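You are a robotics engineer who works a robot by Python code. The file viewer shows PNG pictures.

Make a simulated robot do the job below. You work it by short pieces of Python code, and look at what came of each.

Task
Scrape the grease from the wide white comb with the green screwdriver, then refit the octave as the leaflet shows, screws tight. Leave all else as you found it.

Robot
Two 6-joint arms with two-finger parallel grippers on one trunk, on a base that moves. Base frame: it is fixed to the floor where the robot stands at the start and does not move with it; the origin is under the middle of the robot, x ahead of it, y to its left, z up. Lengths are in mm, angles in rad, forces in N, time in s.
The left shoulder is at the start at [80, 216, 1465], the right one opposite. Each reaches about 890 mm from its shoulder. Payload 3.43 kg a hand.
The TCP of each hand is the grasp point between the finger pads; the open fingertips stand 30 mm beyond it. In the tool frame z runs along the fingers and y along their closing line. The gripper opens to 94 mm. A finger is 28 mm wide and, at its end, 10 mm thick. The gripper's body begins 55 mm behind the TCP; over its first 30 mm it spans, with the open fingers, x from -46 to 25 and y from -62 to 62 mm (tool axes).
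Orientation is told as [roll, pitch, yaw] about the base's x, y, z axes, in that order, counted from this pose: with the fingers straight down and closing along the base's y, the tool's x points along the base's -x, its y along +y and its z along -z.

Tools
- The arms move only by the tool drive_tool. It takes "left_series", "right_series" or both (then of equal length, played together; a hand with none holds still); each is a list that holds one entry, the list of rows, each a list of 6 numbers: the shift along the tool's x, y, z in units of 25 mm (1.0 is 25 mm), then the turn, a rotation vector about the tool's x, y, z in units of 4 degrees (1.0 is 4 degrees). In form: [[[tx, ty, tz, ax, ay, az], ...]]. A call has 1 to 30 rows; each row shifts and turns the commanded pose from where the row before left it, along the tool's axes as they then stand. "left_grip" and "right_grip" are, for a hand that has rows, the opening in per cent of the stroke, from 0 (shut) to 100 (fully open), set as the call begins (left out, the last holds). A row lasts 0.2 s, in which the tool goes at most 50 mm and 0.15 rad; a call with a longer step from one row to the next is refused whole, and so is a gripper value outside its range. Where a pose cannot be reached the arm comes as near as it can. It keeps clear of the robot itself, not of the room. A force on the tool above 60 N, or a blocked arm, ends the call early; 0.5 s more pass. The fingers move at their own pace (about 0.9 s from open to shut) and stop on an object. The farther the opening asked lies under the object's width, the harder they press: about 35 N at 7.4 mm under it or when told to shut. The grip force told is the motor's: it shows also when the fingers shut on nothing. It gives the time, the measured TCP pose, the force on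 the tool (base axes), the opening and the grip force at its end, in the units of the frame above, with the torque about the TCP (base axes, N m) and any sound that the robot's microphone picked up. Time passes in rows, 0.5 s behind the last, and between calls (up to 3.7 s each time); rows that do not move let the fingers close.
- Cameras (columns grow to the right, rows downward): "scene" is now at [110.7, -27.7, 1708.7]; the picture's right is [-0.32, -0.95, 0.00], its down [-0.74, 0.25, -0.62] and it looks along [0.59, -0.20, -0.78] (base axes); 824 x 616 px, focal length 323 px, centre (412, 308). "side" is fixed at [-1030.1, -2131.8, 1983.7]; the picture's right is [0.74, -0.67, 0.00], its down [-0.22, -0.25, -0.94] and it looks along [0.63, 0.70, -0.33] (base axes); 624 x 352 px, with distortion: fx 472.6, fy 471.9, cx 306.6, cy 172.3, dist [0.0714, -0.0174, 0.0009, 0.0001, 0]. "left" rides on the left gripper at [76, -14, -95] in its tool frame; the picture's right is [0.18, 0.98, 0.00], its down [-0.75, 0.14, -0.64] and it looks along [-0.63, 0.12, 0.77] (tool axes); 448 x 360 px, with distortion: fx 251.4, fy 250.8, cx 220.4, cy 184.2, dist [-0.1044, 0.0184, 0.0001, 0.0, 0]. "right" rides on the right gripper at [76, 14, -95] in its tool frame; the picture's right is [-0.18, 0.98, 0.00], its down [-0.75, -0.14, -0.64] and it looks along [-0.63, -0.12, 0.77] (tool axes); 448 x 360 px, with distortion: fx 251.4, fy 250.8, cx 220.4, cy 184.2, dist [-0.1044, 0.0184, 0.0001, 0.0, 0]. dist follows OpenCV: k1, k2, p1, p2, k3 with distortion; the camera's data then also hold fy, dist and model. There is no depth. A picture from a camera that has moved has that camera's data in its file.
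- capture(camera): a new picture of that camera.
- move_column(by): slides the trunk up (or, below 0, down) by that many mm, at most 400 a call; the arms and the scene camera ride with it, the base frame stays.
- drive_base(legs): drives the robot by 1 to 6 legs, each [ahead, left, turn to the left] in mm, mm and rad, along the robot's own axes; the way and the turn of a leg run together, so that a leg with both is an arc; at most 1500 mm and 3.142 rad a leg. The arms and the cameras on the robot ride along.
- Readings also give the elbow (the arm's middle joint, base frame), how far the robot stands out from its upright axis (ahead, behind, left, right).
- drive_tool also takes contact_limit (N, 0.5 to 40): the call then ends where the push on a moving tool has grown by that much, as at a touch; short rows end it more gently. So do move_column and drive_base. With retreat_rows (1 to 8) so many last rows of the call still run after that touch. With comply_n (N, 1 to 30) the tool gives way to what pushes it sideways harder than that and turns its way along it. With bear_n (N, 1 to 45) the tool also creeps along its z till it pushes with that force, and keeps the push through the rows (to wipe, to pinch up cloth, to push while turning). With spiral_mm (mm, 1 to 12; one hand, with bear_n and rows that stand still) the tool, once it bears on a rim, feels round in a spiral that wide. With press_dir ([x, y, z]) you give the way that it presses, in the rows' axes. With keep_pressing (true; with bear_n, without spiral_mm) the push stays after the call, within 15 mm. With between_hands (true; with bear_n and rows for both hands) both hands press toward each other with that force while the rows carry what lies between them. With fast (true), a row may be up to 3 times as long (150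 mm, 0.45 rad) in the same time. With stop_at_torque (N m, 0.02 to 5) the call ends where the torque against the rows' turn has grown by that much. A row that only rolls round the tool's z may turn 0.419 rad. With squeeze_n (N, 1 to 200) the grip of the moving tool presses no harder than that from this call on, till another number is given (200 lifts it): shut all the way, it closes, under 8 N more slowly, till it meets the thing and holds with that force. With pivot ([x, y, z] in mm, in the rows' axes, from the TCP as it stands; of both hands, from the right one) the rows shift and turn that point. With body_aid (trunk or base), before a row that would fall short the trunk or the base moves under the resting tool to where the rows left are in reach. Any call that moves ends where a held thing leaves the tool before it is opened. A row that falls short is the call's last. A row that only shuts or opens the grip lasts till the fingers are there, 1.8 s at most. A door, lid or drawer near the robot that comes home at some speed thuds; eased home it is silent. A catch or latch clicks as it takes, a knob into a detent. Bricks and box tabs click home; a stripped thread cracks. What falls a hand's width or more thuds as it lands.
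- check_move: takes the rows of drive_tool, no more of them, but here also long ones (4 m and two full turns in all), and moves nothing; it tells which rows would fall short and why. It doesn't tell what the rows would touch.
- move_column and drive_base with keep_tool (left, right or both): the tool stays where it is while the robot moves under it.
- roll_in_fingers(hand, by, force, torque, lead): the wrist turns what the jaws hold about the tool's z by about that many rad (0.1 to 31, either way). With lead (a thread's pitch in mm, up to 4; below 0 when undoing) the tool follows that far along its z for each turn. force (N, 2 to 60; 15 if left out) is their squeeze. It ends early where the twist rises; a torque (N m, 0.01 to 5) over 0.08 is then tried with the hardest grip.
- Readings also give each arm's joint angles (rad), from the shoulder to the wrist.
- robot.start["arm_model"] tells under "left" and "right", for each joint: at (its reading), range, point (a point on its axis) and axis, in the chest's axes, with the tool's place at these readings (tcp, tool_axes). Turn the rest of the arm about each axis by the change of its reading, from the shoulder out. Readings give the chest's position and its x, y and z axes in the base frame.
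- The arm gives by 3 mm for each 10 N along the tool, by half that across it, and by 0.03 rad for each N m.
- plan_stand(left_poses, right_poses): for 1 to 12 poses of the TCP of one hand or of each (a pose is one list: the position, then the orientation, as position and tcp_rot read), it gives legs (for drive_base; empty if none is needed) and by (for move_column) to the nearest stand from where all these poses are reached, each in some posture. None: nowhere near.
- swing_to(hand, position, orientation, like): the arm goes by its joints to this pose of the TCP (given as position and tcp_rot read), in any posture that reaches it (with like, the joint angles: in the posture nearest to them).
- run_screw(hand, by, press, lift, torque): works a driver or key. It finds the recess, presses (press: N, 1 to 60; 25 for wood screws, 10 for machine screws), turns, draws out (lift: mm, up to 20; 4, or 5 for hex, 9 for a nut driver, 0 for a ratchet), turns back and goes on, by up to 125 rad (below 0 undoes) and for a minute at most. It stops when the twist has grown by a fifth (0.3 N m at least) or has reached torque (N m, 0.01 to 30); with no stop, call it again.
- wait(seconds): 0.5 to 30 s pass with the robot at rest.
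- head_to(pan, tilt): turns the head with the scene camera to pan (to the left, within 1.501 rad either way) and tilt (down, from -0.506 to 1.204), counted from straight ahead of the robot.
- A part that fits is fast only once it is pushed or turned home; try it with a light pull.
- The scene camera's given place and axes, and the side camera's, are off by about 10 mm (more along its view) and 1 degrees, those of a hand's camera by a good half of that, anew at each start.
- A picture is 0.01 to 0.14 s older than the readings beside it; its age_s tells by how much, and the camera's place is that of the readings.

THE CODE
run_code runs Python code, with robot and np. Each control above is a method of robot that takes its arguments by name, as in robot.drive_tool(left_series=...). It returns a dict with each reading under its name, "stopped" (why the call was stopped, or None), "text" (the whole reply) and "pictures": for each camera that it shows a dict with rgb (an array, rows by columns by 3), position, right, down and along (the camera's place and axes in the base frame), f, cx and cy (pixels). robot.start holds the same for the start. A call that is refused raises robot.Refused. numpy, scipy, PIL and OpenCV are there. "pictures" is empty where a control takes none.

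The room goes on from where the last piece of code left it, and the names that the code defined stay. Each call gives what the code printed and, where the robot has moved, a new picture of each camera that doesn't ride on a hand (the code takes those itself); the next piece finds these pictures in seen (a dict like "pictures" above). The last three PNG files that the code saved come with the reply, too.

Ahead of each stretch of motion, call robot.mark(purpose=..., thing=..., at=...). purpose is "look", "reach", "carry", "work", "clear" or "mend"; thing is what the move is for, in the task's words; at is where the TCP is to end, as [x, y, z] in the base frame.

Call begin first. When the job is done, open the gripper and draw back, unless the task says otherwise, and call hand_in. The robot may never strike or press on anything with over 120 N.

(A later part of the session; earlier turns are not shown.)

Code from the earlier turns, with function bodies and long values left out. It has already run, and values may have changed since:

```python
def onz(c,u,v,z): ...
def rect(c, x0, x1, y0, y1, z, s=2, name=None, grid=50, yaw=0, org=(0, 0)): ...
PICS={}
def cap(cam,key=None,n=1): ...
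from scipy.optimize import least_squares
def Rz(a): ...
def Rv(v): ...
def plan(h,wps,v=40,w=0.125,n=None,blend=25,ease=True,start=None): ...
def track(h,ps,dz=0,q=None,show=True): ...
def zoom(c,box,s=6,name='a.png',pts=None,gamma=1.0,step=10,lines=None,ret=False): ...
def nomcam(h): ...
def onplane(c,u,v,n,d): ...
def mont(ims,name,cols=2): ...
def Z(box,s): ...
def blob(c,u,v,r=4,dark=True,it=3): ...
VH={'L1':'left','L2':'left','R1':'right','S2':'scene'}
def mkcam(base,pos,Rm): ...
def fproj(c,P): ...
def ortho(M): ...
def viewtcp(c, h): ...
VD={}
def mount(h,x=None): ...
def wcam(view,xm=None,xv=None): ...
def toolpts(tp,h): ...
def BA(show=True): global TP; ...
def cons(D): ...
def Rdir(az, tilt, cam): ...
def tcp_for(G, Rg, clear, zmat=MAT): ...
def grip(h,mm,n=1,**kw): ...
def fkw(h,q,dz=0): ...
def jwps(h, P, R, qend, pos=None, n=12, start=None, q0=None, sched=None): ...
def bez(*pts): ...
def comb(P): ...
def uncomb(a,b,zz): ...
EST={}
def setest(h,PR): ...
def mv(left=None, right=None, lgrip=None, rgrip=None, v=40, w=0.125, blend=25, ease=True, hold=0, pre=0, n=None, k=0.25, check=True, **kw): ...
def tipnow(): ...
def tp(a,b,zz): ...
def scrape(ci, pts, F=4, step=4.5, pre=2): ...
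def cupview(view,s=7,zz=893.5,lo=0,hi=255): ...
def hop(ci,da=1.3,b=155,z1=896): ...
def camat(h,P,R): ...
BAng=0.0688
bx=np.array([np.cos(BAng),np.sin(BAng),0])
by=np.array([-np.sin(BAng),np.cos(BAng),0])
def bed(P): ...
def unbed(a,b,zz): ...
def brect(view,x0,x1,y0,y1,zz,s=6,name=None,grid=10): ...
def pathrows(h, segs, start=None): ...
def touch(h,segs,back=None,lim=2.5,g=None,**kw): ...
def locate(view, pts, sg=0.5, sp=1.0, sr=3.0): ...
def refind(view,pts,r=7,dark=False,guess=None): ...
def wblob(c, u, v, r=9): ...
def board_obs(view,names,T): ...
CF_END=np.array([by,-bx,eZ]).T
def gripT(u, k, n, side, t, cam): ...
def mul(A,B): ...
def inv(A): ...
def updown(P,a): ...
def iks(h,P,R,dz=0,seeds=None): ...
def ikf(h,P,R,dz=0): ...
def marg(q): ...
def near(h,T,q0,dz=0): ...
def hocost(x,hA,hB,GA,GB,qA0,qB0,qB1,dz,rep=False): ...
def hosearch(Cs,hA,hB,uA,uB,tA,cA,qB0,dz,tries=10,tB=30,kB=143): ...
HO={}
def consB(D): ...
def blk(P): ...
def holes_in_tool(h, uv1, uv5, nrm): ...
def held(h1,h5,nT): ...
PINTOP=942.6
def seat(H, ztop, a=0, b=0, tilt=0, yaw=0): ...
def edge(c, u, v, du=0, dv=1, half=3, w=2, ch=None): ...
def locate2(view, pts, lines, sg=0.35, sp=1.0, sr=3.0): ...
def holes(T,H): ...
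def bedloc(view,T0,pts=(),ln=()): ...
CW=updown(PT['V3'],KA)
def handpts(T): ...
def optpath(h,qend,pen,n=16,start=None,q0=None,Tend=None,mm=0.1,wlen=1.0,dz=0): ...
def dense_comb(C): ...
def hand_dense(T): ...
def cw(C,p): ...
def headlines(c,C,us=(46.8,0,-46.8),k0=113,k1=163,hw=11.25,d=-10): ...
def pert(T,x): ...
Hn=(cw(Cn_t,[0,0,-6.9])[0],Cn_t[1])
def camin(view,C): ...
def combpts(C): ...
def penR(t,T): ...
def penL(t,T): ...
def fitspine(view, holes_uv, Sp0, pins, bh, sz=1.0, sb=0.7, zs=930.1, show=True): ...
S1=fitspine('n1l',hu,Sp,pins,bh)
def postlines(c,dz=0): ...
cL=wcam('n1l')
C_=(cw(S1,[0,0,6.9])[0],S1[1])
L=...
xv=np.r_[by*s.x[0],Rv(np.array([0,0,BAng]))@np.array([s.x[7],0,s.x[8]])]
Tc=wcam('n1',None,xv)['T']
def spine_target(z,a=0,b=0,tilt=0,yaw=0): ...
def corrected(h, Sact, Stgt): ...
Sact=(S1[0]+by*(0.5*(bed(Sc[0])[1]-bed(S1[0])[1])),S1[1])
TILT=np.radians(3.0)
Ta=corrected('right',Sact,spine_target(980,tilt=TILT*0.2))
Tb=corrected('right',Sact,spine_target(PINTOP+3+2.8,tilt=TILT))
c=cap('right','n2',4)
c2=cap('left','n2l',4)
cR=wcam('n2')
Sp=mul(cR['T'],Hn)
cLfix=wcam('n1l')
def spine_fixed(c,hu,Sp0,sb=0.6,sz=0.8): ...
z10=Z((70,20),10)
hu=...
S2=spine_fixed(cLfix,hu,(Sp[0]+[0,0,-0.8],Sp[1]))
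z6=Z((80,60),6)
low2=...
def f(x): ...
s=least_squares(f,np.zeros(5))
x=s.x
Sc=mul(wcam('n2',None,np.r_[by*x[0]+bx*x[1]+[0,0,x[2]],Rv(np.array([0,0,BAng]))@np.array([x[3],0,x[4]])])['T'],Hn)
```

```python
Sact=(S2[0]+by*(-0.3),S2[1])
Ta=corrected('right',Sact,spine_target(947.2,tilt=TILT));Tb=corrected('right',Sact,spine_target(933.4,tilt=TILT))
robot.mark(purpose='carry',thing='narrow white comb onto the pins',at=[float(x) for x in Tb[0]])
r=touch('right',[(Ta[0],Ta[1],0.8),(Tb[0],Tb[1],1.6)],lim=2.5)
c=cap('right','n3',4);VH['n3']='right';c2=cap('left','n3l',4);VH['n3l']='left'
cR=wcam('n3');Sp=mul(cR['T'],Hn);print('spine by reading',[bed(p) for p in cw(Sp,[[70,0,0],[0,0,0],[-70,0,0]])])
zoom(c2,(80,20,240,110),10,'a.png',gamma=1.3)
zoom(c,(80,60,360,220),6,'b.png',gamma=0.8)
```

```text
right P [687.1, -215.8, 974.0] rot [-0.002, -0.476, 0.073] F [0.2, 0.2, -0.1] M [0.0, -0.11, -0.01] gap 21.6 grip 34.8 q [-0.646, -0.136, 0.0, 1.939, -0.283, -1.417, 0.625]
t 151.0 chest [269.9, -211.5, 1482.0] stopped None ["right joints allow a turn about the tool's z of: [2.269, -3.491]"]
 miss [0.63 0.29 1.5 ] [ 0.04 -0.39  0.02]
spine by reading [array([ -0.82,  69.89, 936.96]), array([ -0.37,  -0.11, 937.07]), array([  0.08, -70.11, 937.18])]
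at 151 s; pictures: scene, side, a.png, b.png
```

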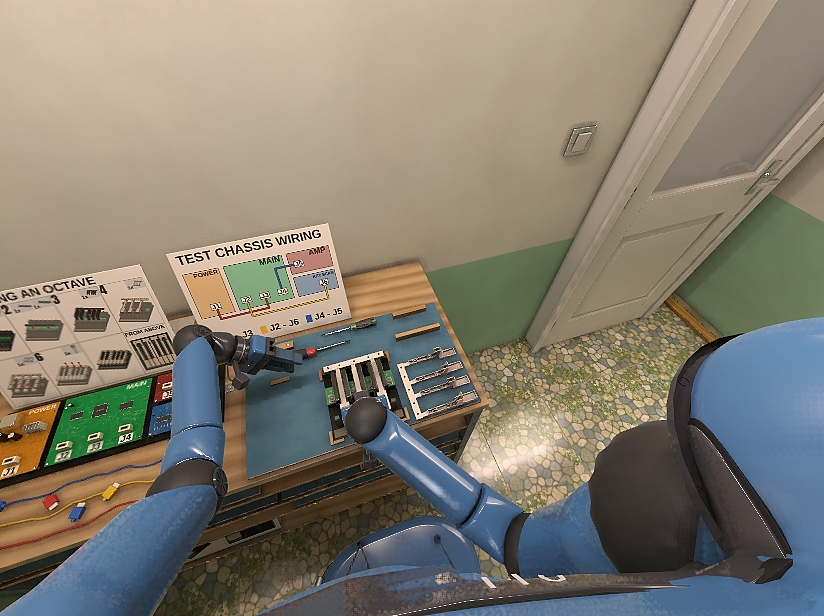

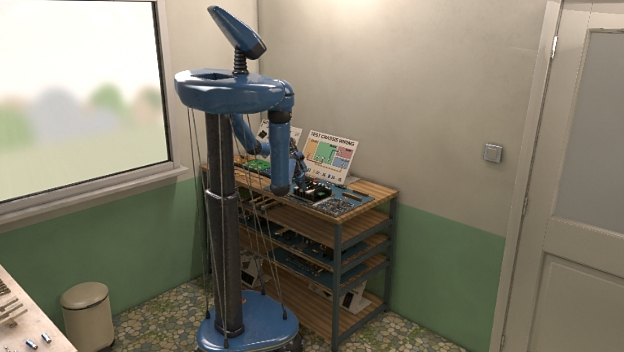

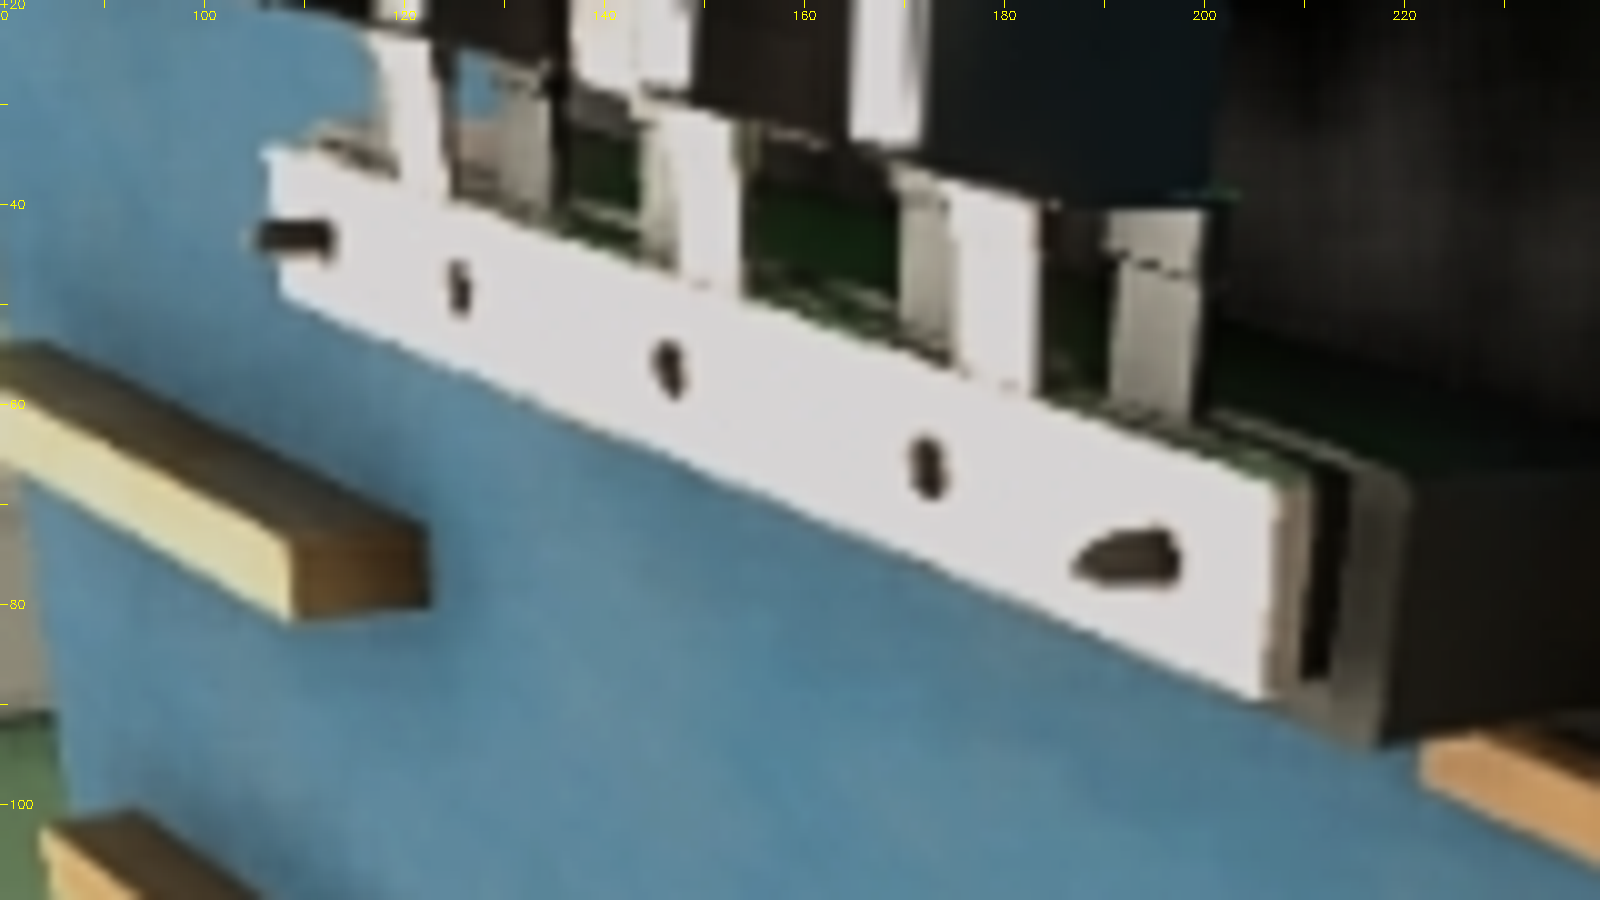

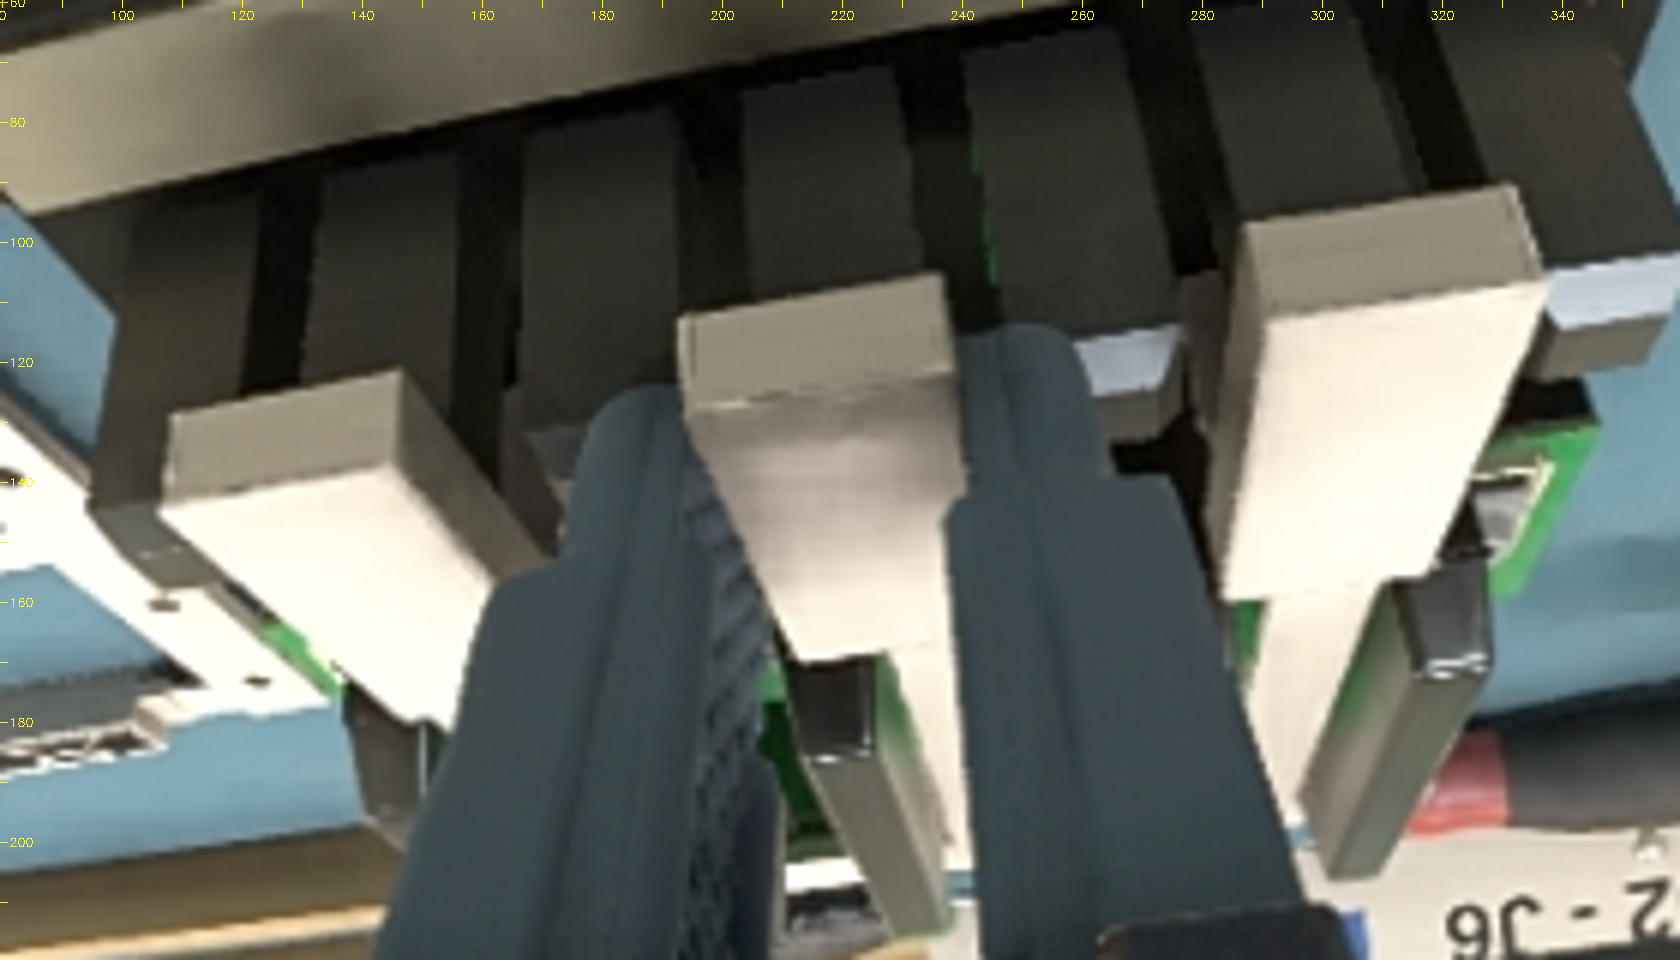

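```python
z10=Z((80,20),10)
hu=[(u,blob(PICS['n3l'],*z10(*p),4)) for u,p in zip((-40,0,40),[(460,289),(670,370),(927,468)])]
S3=spine_fixed(cLfix,hu,spine_target(933.1,tilt=TILT),sb=0.3,sz=3)
z6=Z((80,60),6)
c=wcam('n3')
for p,b in(((1455,668),64),((843,755),-8.5)):
    print('black front top',bed(onplane(c,*z6(*p),by,by@unbed(0,b,0))),bed(onplane(c,*z6(*p),bx,bx@unbed(-105,0,0))))
print('rear',bed(onplane(c,*z6(1350,878),by,by@unbed(0,64,0))),bed(onplane(c,*z6(1350,878),bx,bx@unbed(-25,0,0))))
print(bed(onplane(cLfix,168.5,34,by,by@unbed(0,64,0))))
```

```text
x [ 0.4   0.01  1.6  -1.59 -1.04] res [ 0.01 -0.02  0.1   0.06 -0.1  -0.05]
[array([  0.51,  70.01, 934.63]), array([  0.29, -69.99, 934.78]), array([-139.05,    0.25,  948.92])]
black front top [-91.72  64.   951.95] [-105.     59.83  957.67]
black front top [-108.3    -8.5   959.77] [-105.     -8.91  958.37]
rear [ -8.01  64.   952.12] [-25.    60.43 957.  ]
[-28.45  64.   957.54]
at 151 s; pictures: none, as the robot has not moved
```

```python
P,R=EST['right'];Pb=P+[-8,-2,34]
robot.mark(purpose='clear',thing='narrow white comb',at=[float(x) for x in Pb])
r=mv(right=[(P+[0,0,14],R),(Pb,R)],rgrip=29,pre=3,v=14,n=4,blend=8)
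print(r['text'][-400:])
c=cap('right','n4',4);VH['n4']='right';c2=cap('left','n4l',4);VH['n4l']='left'
zoom(c2,(80,0,240,110),10,'a.png',gamma=1.3)
zoom(c,(60,20,380,220),5,'b.png',gamma=0.9)
```

```text
right P [678.4, -219.2, 1006.4] rot [0.001, -0.469, 0.075] F [-0.1, 0.0, 0.5] M [-0.01, -0.02, 0.0] gap 29.3 grip 0.1 q [-0.653, -0.138, 0.0, 2.049, -0.276, -1.527, 0.604]
t 153.1 chest [269.8, -211.6, 1482.0] stopped None ["right joints allow a turn about the tool's z of: [2.269, -3.491]"]
 miss right [-0.23 -1.18 -0.48] [0.16 0.02 0.21]
1.527, 0.604]
right_elbow: [351.1, -430.5, 1116.2]
right joints allow a turn about the tool's z of: [2.269, -3.491]
trunk travel left (down, up): [-815.0, 25.0]
robot x, y, heading: [262.2, -212.1, 0.064]
stands out: [644.0, 347.0, 334.0, 331.0]
chest position: [269.8, -211.6, 1482.0]
chest axes: [[0.9979, 0.0644, -0.0001], [-0.0644, 0.9979, 0.0], [0.0001, 0.0, 1.0]]
head pan, tilt: [-0.33, 0.899]
at 153 s; pictures: scene, side, a.png, b.png
```

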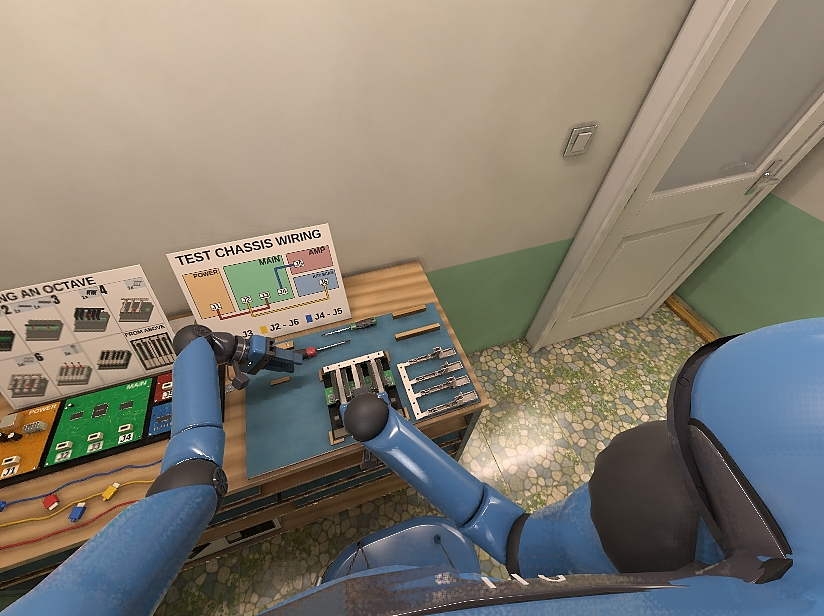

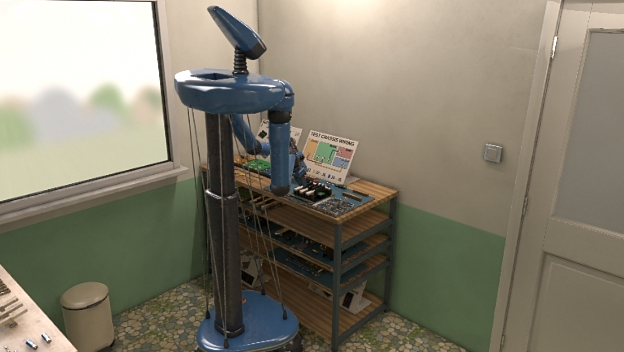

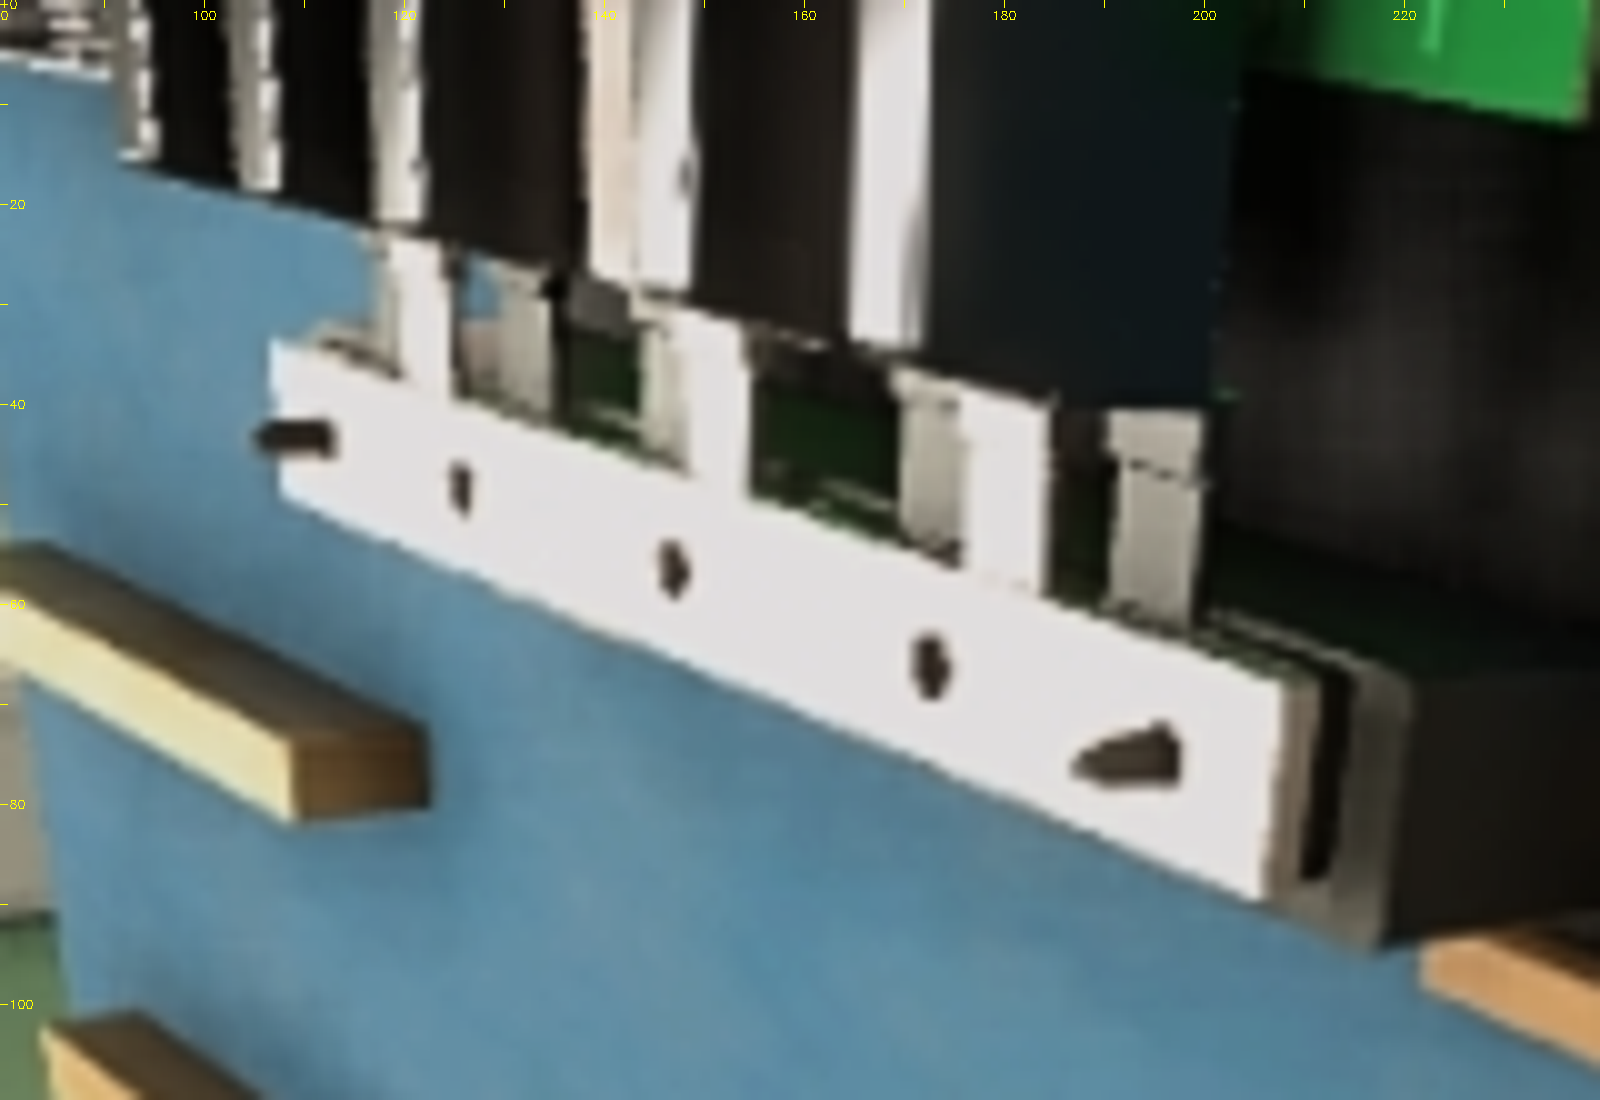

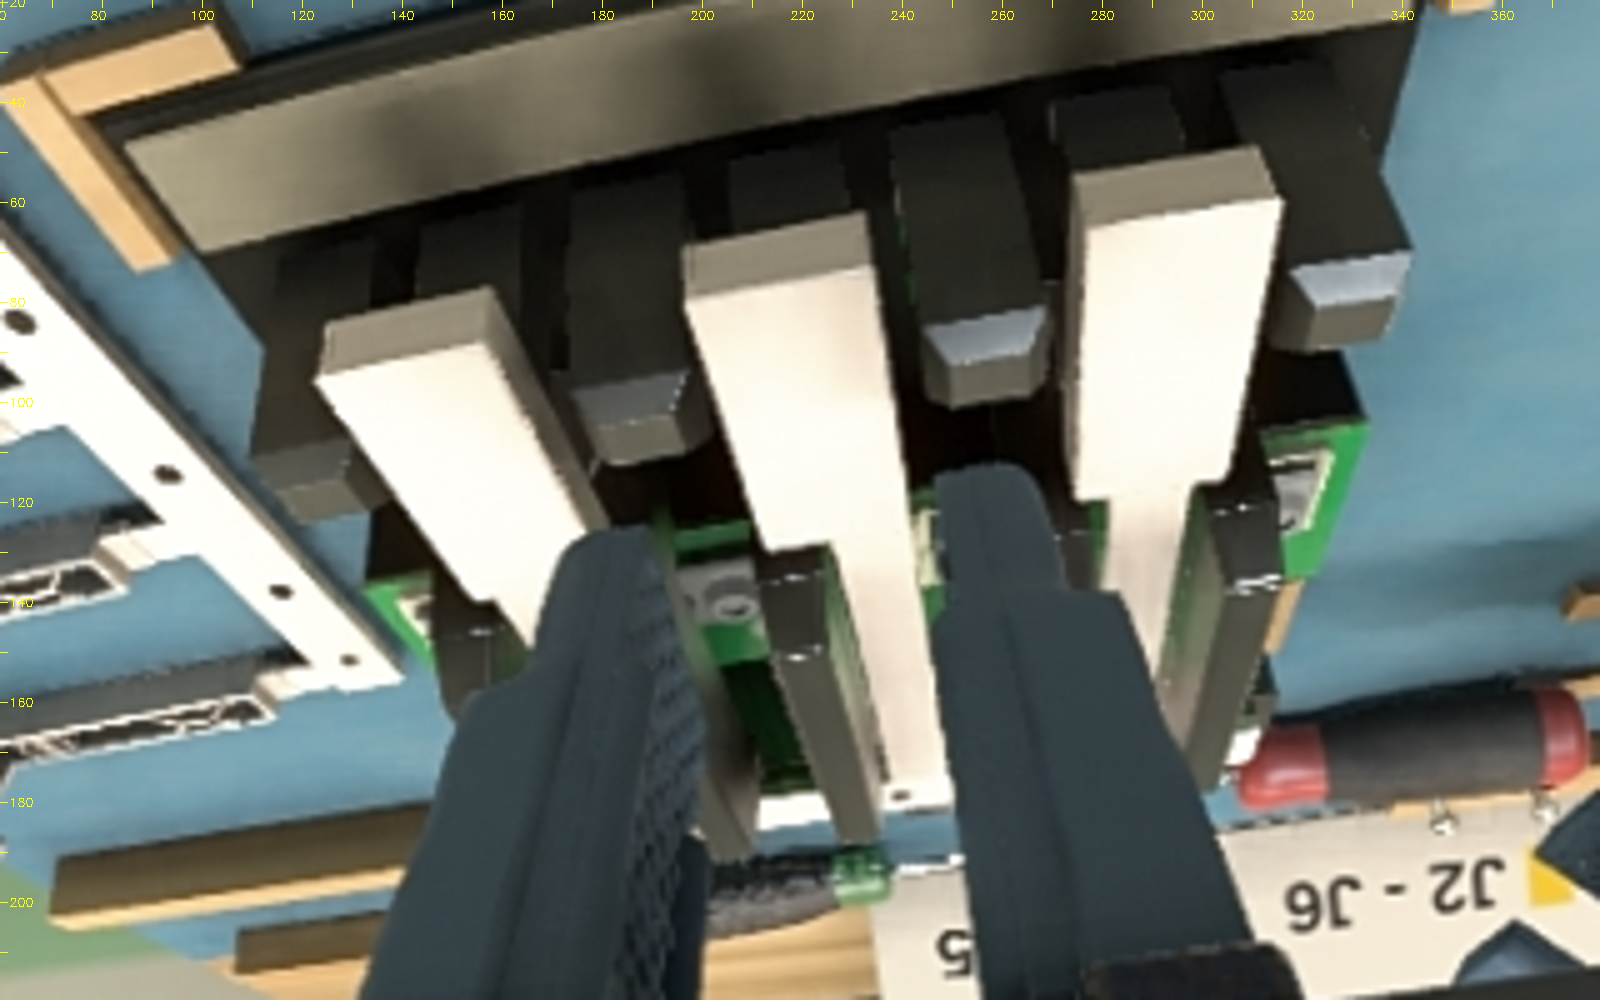

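```python
z5=Z((60,20),5)
ob4=[(-46.8,-1,1,1,(326,325)),(-46.8,1,1,1,(488,286)),(-46.8,-1,1,0,(316,382)),(-46.8,-1,0,0,(470,600)),(0,-1,1,1,(683,247)),(0,1,1,1,(865,210)),(0,-1,1,0,(686,305)),(0,1,1,0,(872,266)),(0,-1,0,0,(765,550)),(46.8,-1,1,1,(1072,175)),(46.8,1,1,1,(1257,145)),(46.8,1,1,0,(1283,200)),(46.8,-1,0,0,(1076,499)),(46.8,1,0,0,(1228,481))]
pl4={2:((570,398),(688,370)),4:((925,330),(1046,305)),6:((1290,272),(1410,252)),0:((250,462),(357,437))}
def f(x):
    c=wcam('n4',None,x[:6]);S=spine_target(934+x[6],x[7],x[8],x[9]/1000,x[10]/1000)
    W=[[u+s_*10.95,163 if fr else 112.6,6.9-(9.85 if bo else 0)] for u,s_,fr,bo,uv in ob4]
    r=list((fproj(c,cw(S,W))-np.array([z5(*o[4]) for o in ob4])).ravel())
    for i,pp in pl4.items():
        for s_,p in zip((-1,1),pp): r+=list(fproj(c,unbed(-148.1,(i-3)*23.4+s_*7.85,936.9))[0]-z5(*p))
    r+=list(fproj(c,cw(S,[0,0,0]))[0]-z5(900,796))
    return np.r_[np.array(r)/0.4,x[:3]/1.0,x[3:6]/4,x[6]/0.7,x[7:9]/0.4]
s=least_squares(f,np.zeros(11));print(s.x,np.round(s.fun*.4,1));x=s.x
S4=spine_target(934+x[6],x[7],x[8],x[9]/1000,x[10]/1000);print('tilt deg',np.degrees(x[9]/1000),bed(cw(S4,[0,140,6.9])[0]))
z10=Z((80,0),10)
hu=[(u,blob(PICS['n4l'],*z10(*p),4)) for u,p in zip((-40,0,40),[(460,489),(673,570),(931,668)])]
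S3=spine_fixed(cLfix,hu,spine_target(933.1,tilt=0.03),sb=0.3,sz=3)
```

```text
[-0.09  0.78 -0.95  5.49  3.39 -2.62  0.63 -1.33 -0.36  5.    3.05] [-0.3 -0.4  0.   0.1  0.2 -0.1  1.1  0.2  0.2 -0.2 -0.3  0.3  0.3 -0.2  0.1  0.7  0.5  0.1  0.1 -0.1  0.2 -0.1 -0.5  0.3 -0.   0.2 -1.  -0.7  0.3
 -0.9 -0.2  0.3 -0.2 -0.2  0.1  0.7  0.1 -0.3  0.7  0.1 -0.3 -0.4 -0.8  0.2  0.2  0.  -0.   0.3 -0.4  0.5  0.3 -0.3  0.4 -1.3 -0.4]
tilt deg 0.2862199560458915 [-141.3    -0.79  942.23]
x [ 0.37  0.02  1.3  -1.33 -1.94] res [ 0.14  0.07 -0.05 -0.12 -0.07  0.04]
[array([  0.47,  70.02, 934.27]), array([  0.28, -69.98, 934.54]), array([-139.36,    0.23,  945.5 ])]
at 153 s; pictures: none, as the robot has not moved
```

```python
VD['n4']=s.x[:6]*0.5;c=wcam('n4')
for p in[(20,322),(168,474),(281,591),(349,660)]:
    w=onz(c,*z5(*p),899.1);print(np.round(w,1),np.round(CW[1].T@(w-CW[0]),1))
yaw=np.arctan2(CW[1][1,0],CW[1][0,0]);print(yaw)
im=rect(wcam('R15'),-100,100,-180,20,905,s=5,grid=20,yaw=yaw,org=CW[0][:2]);im2=rect(wcam('R14'),-100,100,-180,20,905,s=5,grid=20,yaw=yaw,org=CW[0][:2])
mont([im,im2],'a.png')
GAw=HO[('w',45)][7];GBw=HO[('w',45)][8];TG=mul(CW,GAw);print(TG,near('right',TG,None))
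```

```text
[ 701.9 -338.5  899.1] [-39.   -0.3  -6.7]
[ 741.2 -334.8  899.1] [ 0.5 -0.6 -6.7]
[ 781.  -331.6  899.1] [40.5 -0.4 -6.7]
[ 810.3 -329.   899.1] [69.9 -0.5 -6.7]
0.08533725847839214
(array([ 764.29, -394.03,  926.7 ]), array([[ 0.08, -1.  , -0.04],
       [-0.9 , -0.09,  0.42],
       [-0.42,  0.  , -0.91]])) [ 0.21  0.16  0.    1.47  0.43 -1.72 -1.75]
at 153 s; pictures: a.png
```

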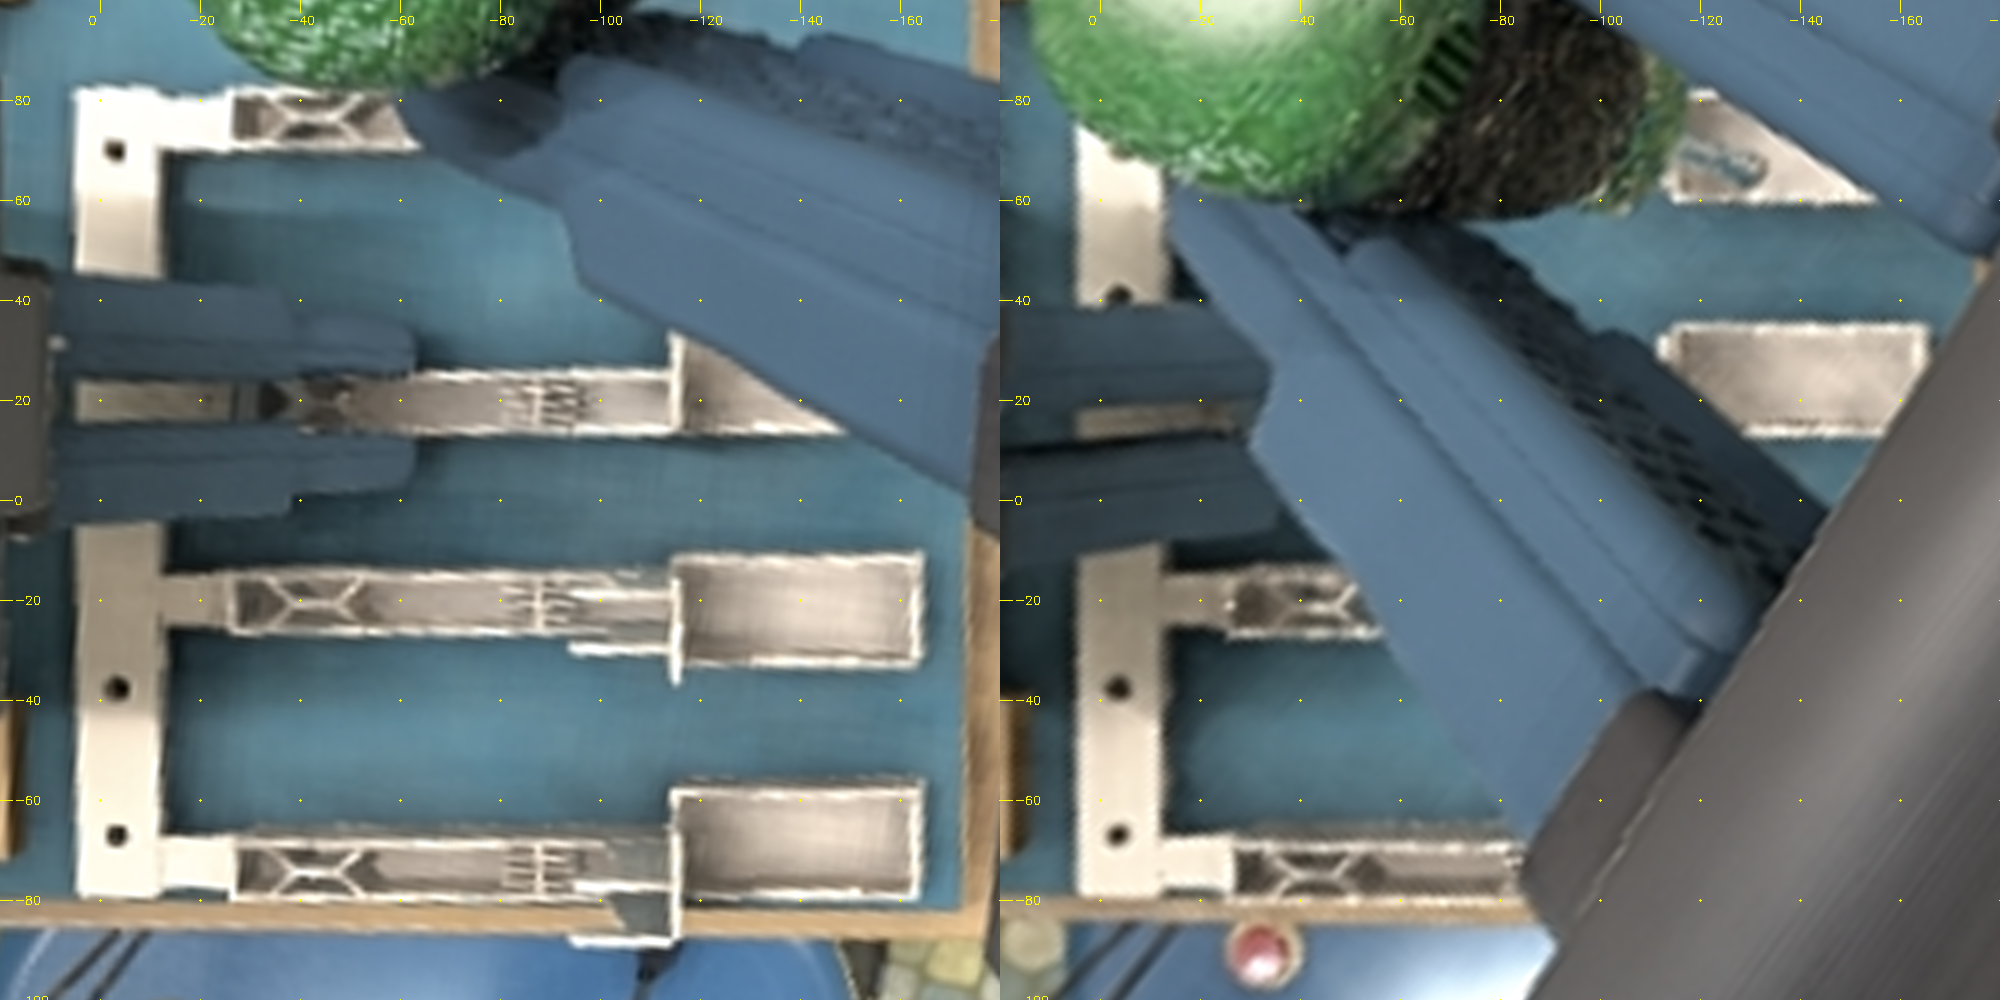

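```python
CW=(CW[0]+CW[1]@[0.3,-0.4,0],CW[1]);TG=mul(CW,GAw);TGp=(TG[0]-TG[1][:,2]*38,TG[1]);qg=near('right',TGp,None);print(TGp[0],qg)
def penR(t,T):
    hd=hand_dense(T);lim=np.where(hd[:,1]>-325,972,926);return np.maximum(0,lim-hd[:,2]).max()
wr,Qr=optpath('right',qg,penR,Tend=TGp,n=14)
rr,pr_=plan('right',wr,start=EST['right'],v=36,w=0.135);track('right',pr_)
for T in pr_: hd=hand_dense(T);print(np.round(T[0]),np.round(hd[np.argmin(hd[:,2])]))
```

```text
[ 765.93 -409.61  961.14] [ 0.24  0.17  0.    1.57  0.44 -1.83 -1.74]
right rows 14 ik err 0.0 margin 0.18 dq 0.21 q [ 0.24  0.17  0.    1.57  0.44 -1.83 -1.74]
[ 683. -226. 1007.] [ 692. -195.  980.]
[ 690. -241. 1007.] [ 695. -209.  980.]
[ 697. -257. 1008.] [ 698. -224.  981.]
[ 704. -272. 1008.] [ 730. -291.  981.]
[ 711. -287. 1007.] [ 739. -303.  980.]
[ 718. -302. 1006.] [ 748. -314.  979.]
[ 725. -316. 1004.] [ 756. -325.  977.]
[ 731. -331. 1001.] [ 763. -336.  973.]
[ 738. -347.  996.] [ 770. -347.  968.]
[ 745. -362.  989.] [ 777. -359.  962.]
[ 752. -377.  981.] [ 783. -370.  953.]
[ 759. -392.  972.] [ 789. -381.  944.]
[ 764. -404.  964.] [ 793. -390.  937.]
[ 766. -410.  961.] [ 735. -400.  934.]
at 153 s; pictures: none, as the robot has not moved
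```

```python
robot.mark(purpose='reach',thing='wide white comb',at=[float(x) for x in TG[0]])
r=mv(right=wr,rgrip=30,v=36,w=0.135)
c=cap('right','w1',4);VH['w1']='right';cR=wcam('w1')
L=[fproj(cR,cw(CW,[[u,25,-15],[u,100,-18]])) for u in(12.5,24.5)]+headlines(cR,(cw(CW,[0,0,-10])[0],CW[1]),us=(70.2,23.4,-23.4,-70.2),hw=11,d=10)
zoom(c,(0,0,448,260),4,'a.png',lines=L,pts=fproj(cR,cw(CW,[[u,0,-6.7] for u in(70,40,0,-40,-70)])),step=20)
```

```text
right P [766.4, -409.5, 960.0] rot [-0.004, -0.44, 1.656] F [-0.7, 0.7, 0.6] M [0.01, 0.02, 0.0] gap 29.3 grip 0.1 q [0.244, 0.173, 0.0, 1.564, 0.44, -1.831, -1.742]
t 156.4 chest [270.0, -211.6, 1482.0] stopped None ["right joints allow a turn about the tool's z of: [4.712, -1.222]"]
 miss right [ 0.47  0.11 -1.14] [ 0.23 -0.19 -0.1 ]
at 156 s; pictures: scene, side, a.png
```

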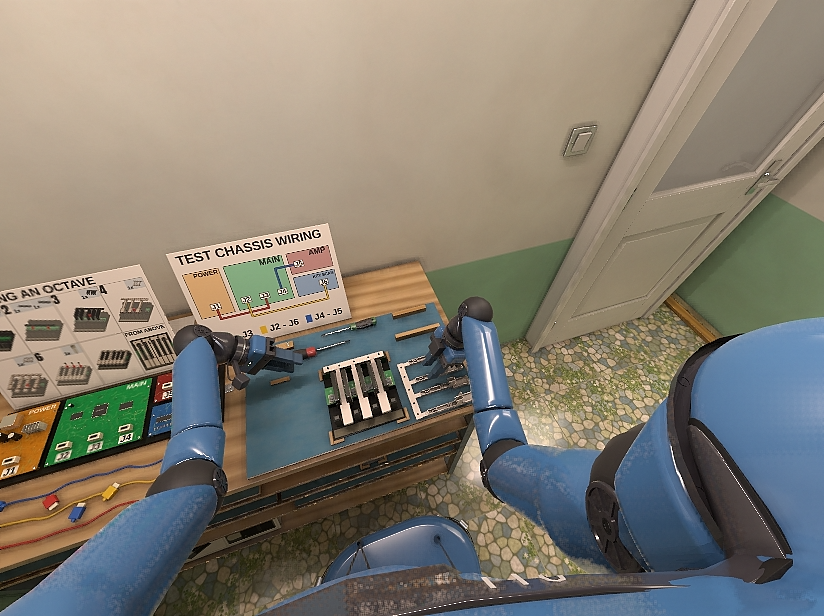

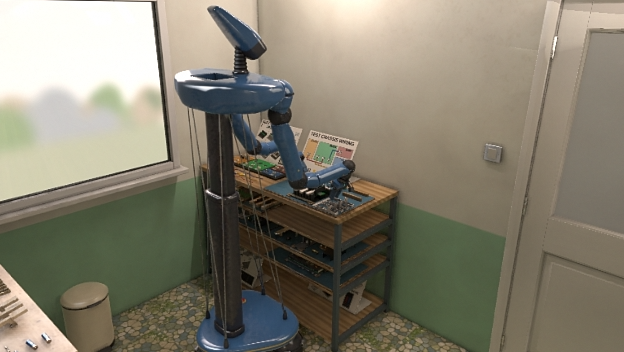

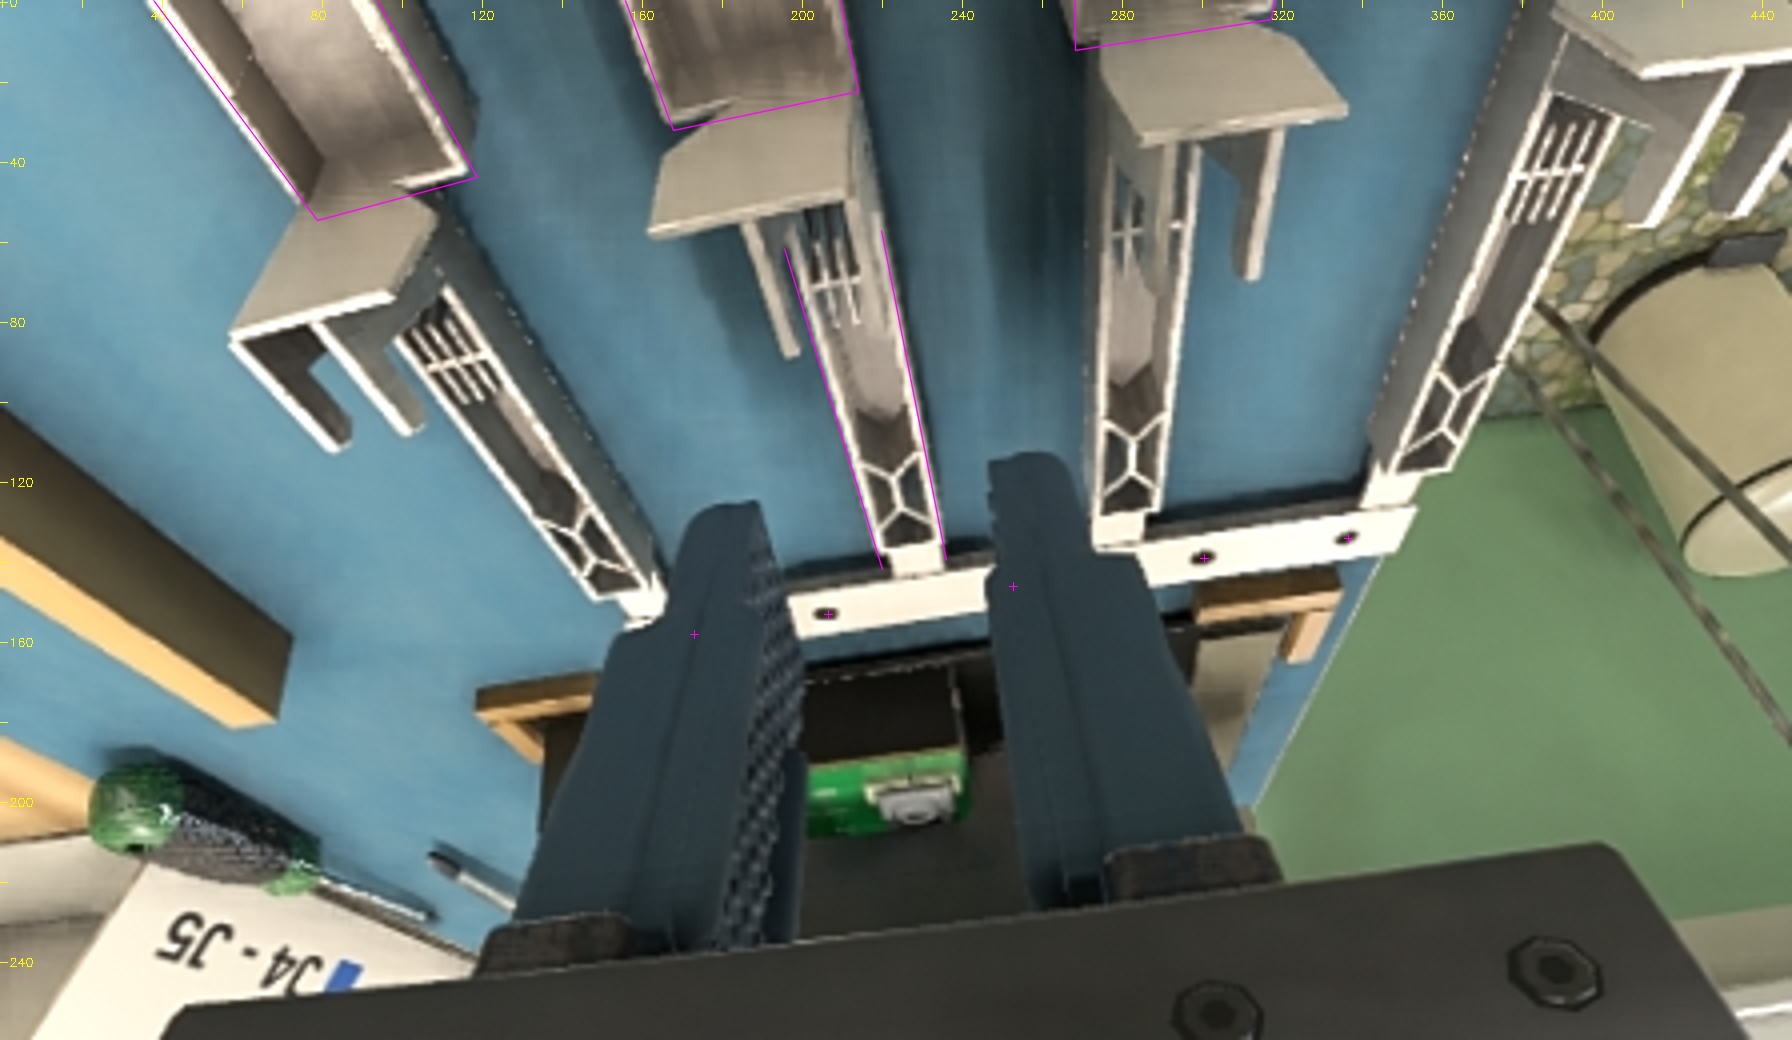

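```python
dP=EST['right'][0]-cR['T'][0];print(dP)
Tg=(TG[0]+[0,0,1.0]+0.5*dP,TG[1])
r=mv(right=[Tg],rgrip=26,v=14,n=4)
r=grip('right',0,n=1)
c=cap('right','w2',4);VH['w2']='right';cR=wcam('w2')
L=[fproj(cR,cw(CW,[[u,25,-15],[u,100,-18]])) for u in(12.5,24.5)]+headlines(cR,(cw(CW,[0,0,-10])[0],CW[1]),us=(70.2,23.4,-23.4,-70.2),hw=11,d=10)
zoom(c,(0,0,448,260),4,'a.png',lines=L,pts=fproj(cR,cw(CW,[[u,0,-6.7] for u in(70,40,0,-40,-70)])),step=20)
```

```text
[-0.22 -0.28 -0.09]
right P [765.0, -393.2, 928.4] rot [-0.004, -0.44, 1.656] F [-0.2, -0.1, 0.0] M [0.01, 0.0, 0.01] gap 26.8 grip 0.0 q [0.208, 0.162, 0.0, 1.473, 0.433, -1.721, -1.751]
t 157.6 chest [270.1, -211.6, 1482.0] stopped None ["right joints allow a turn about the tool's z of: [4.712, -1.222]"]
 miss right [0.55 0.55 0.74] [ 0.23 -0.19 -0.1 ]
right P [765.2, -392.8, 928.2] rot [0.002, -0.431, 1.655] F [1.0, 0.3, -0.6] M [0.0, -0.01, -0.02] gap 11.6 grip 34.8 q [0.202, 0.164, 0.0, 1.471, 0.426, -1.723, -1.745]
t 158.4 chest [270.0, -211.6, 1482.0] stopped None ['left_mean force: [0.29, -0.13, -0.02]', 'right_mean force: [0.19, -0.17, 0.23]', "right joints allow a turn about the tool's z of: [4.712, -1.222]"]
at 158 s; pictures: scene, side, a.png
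```

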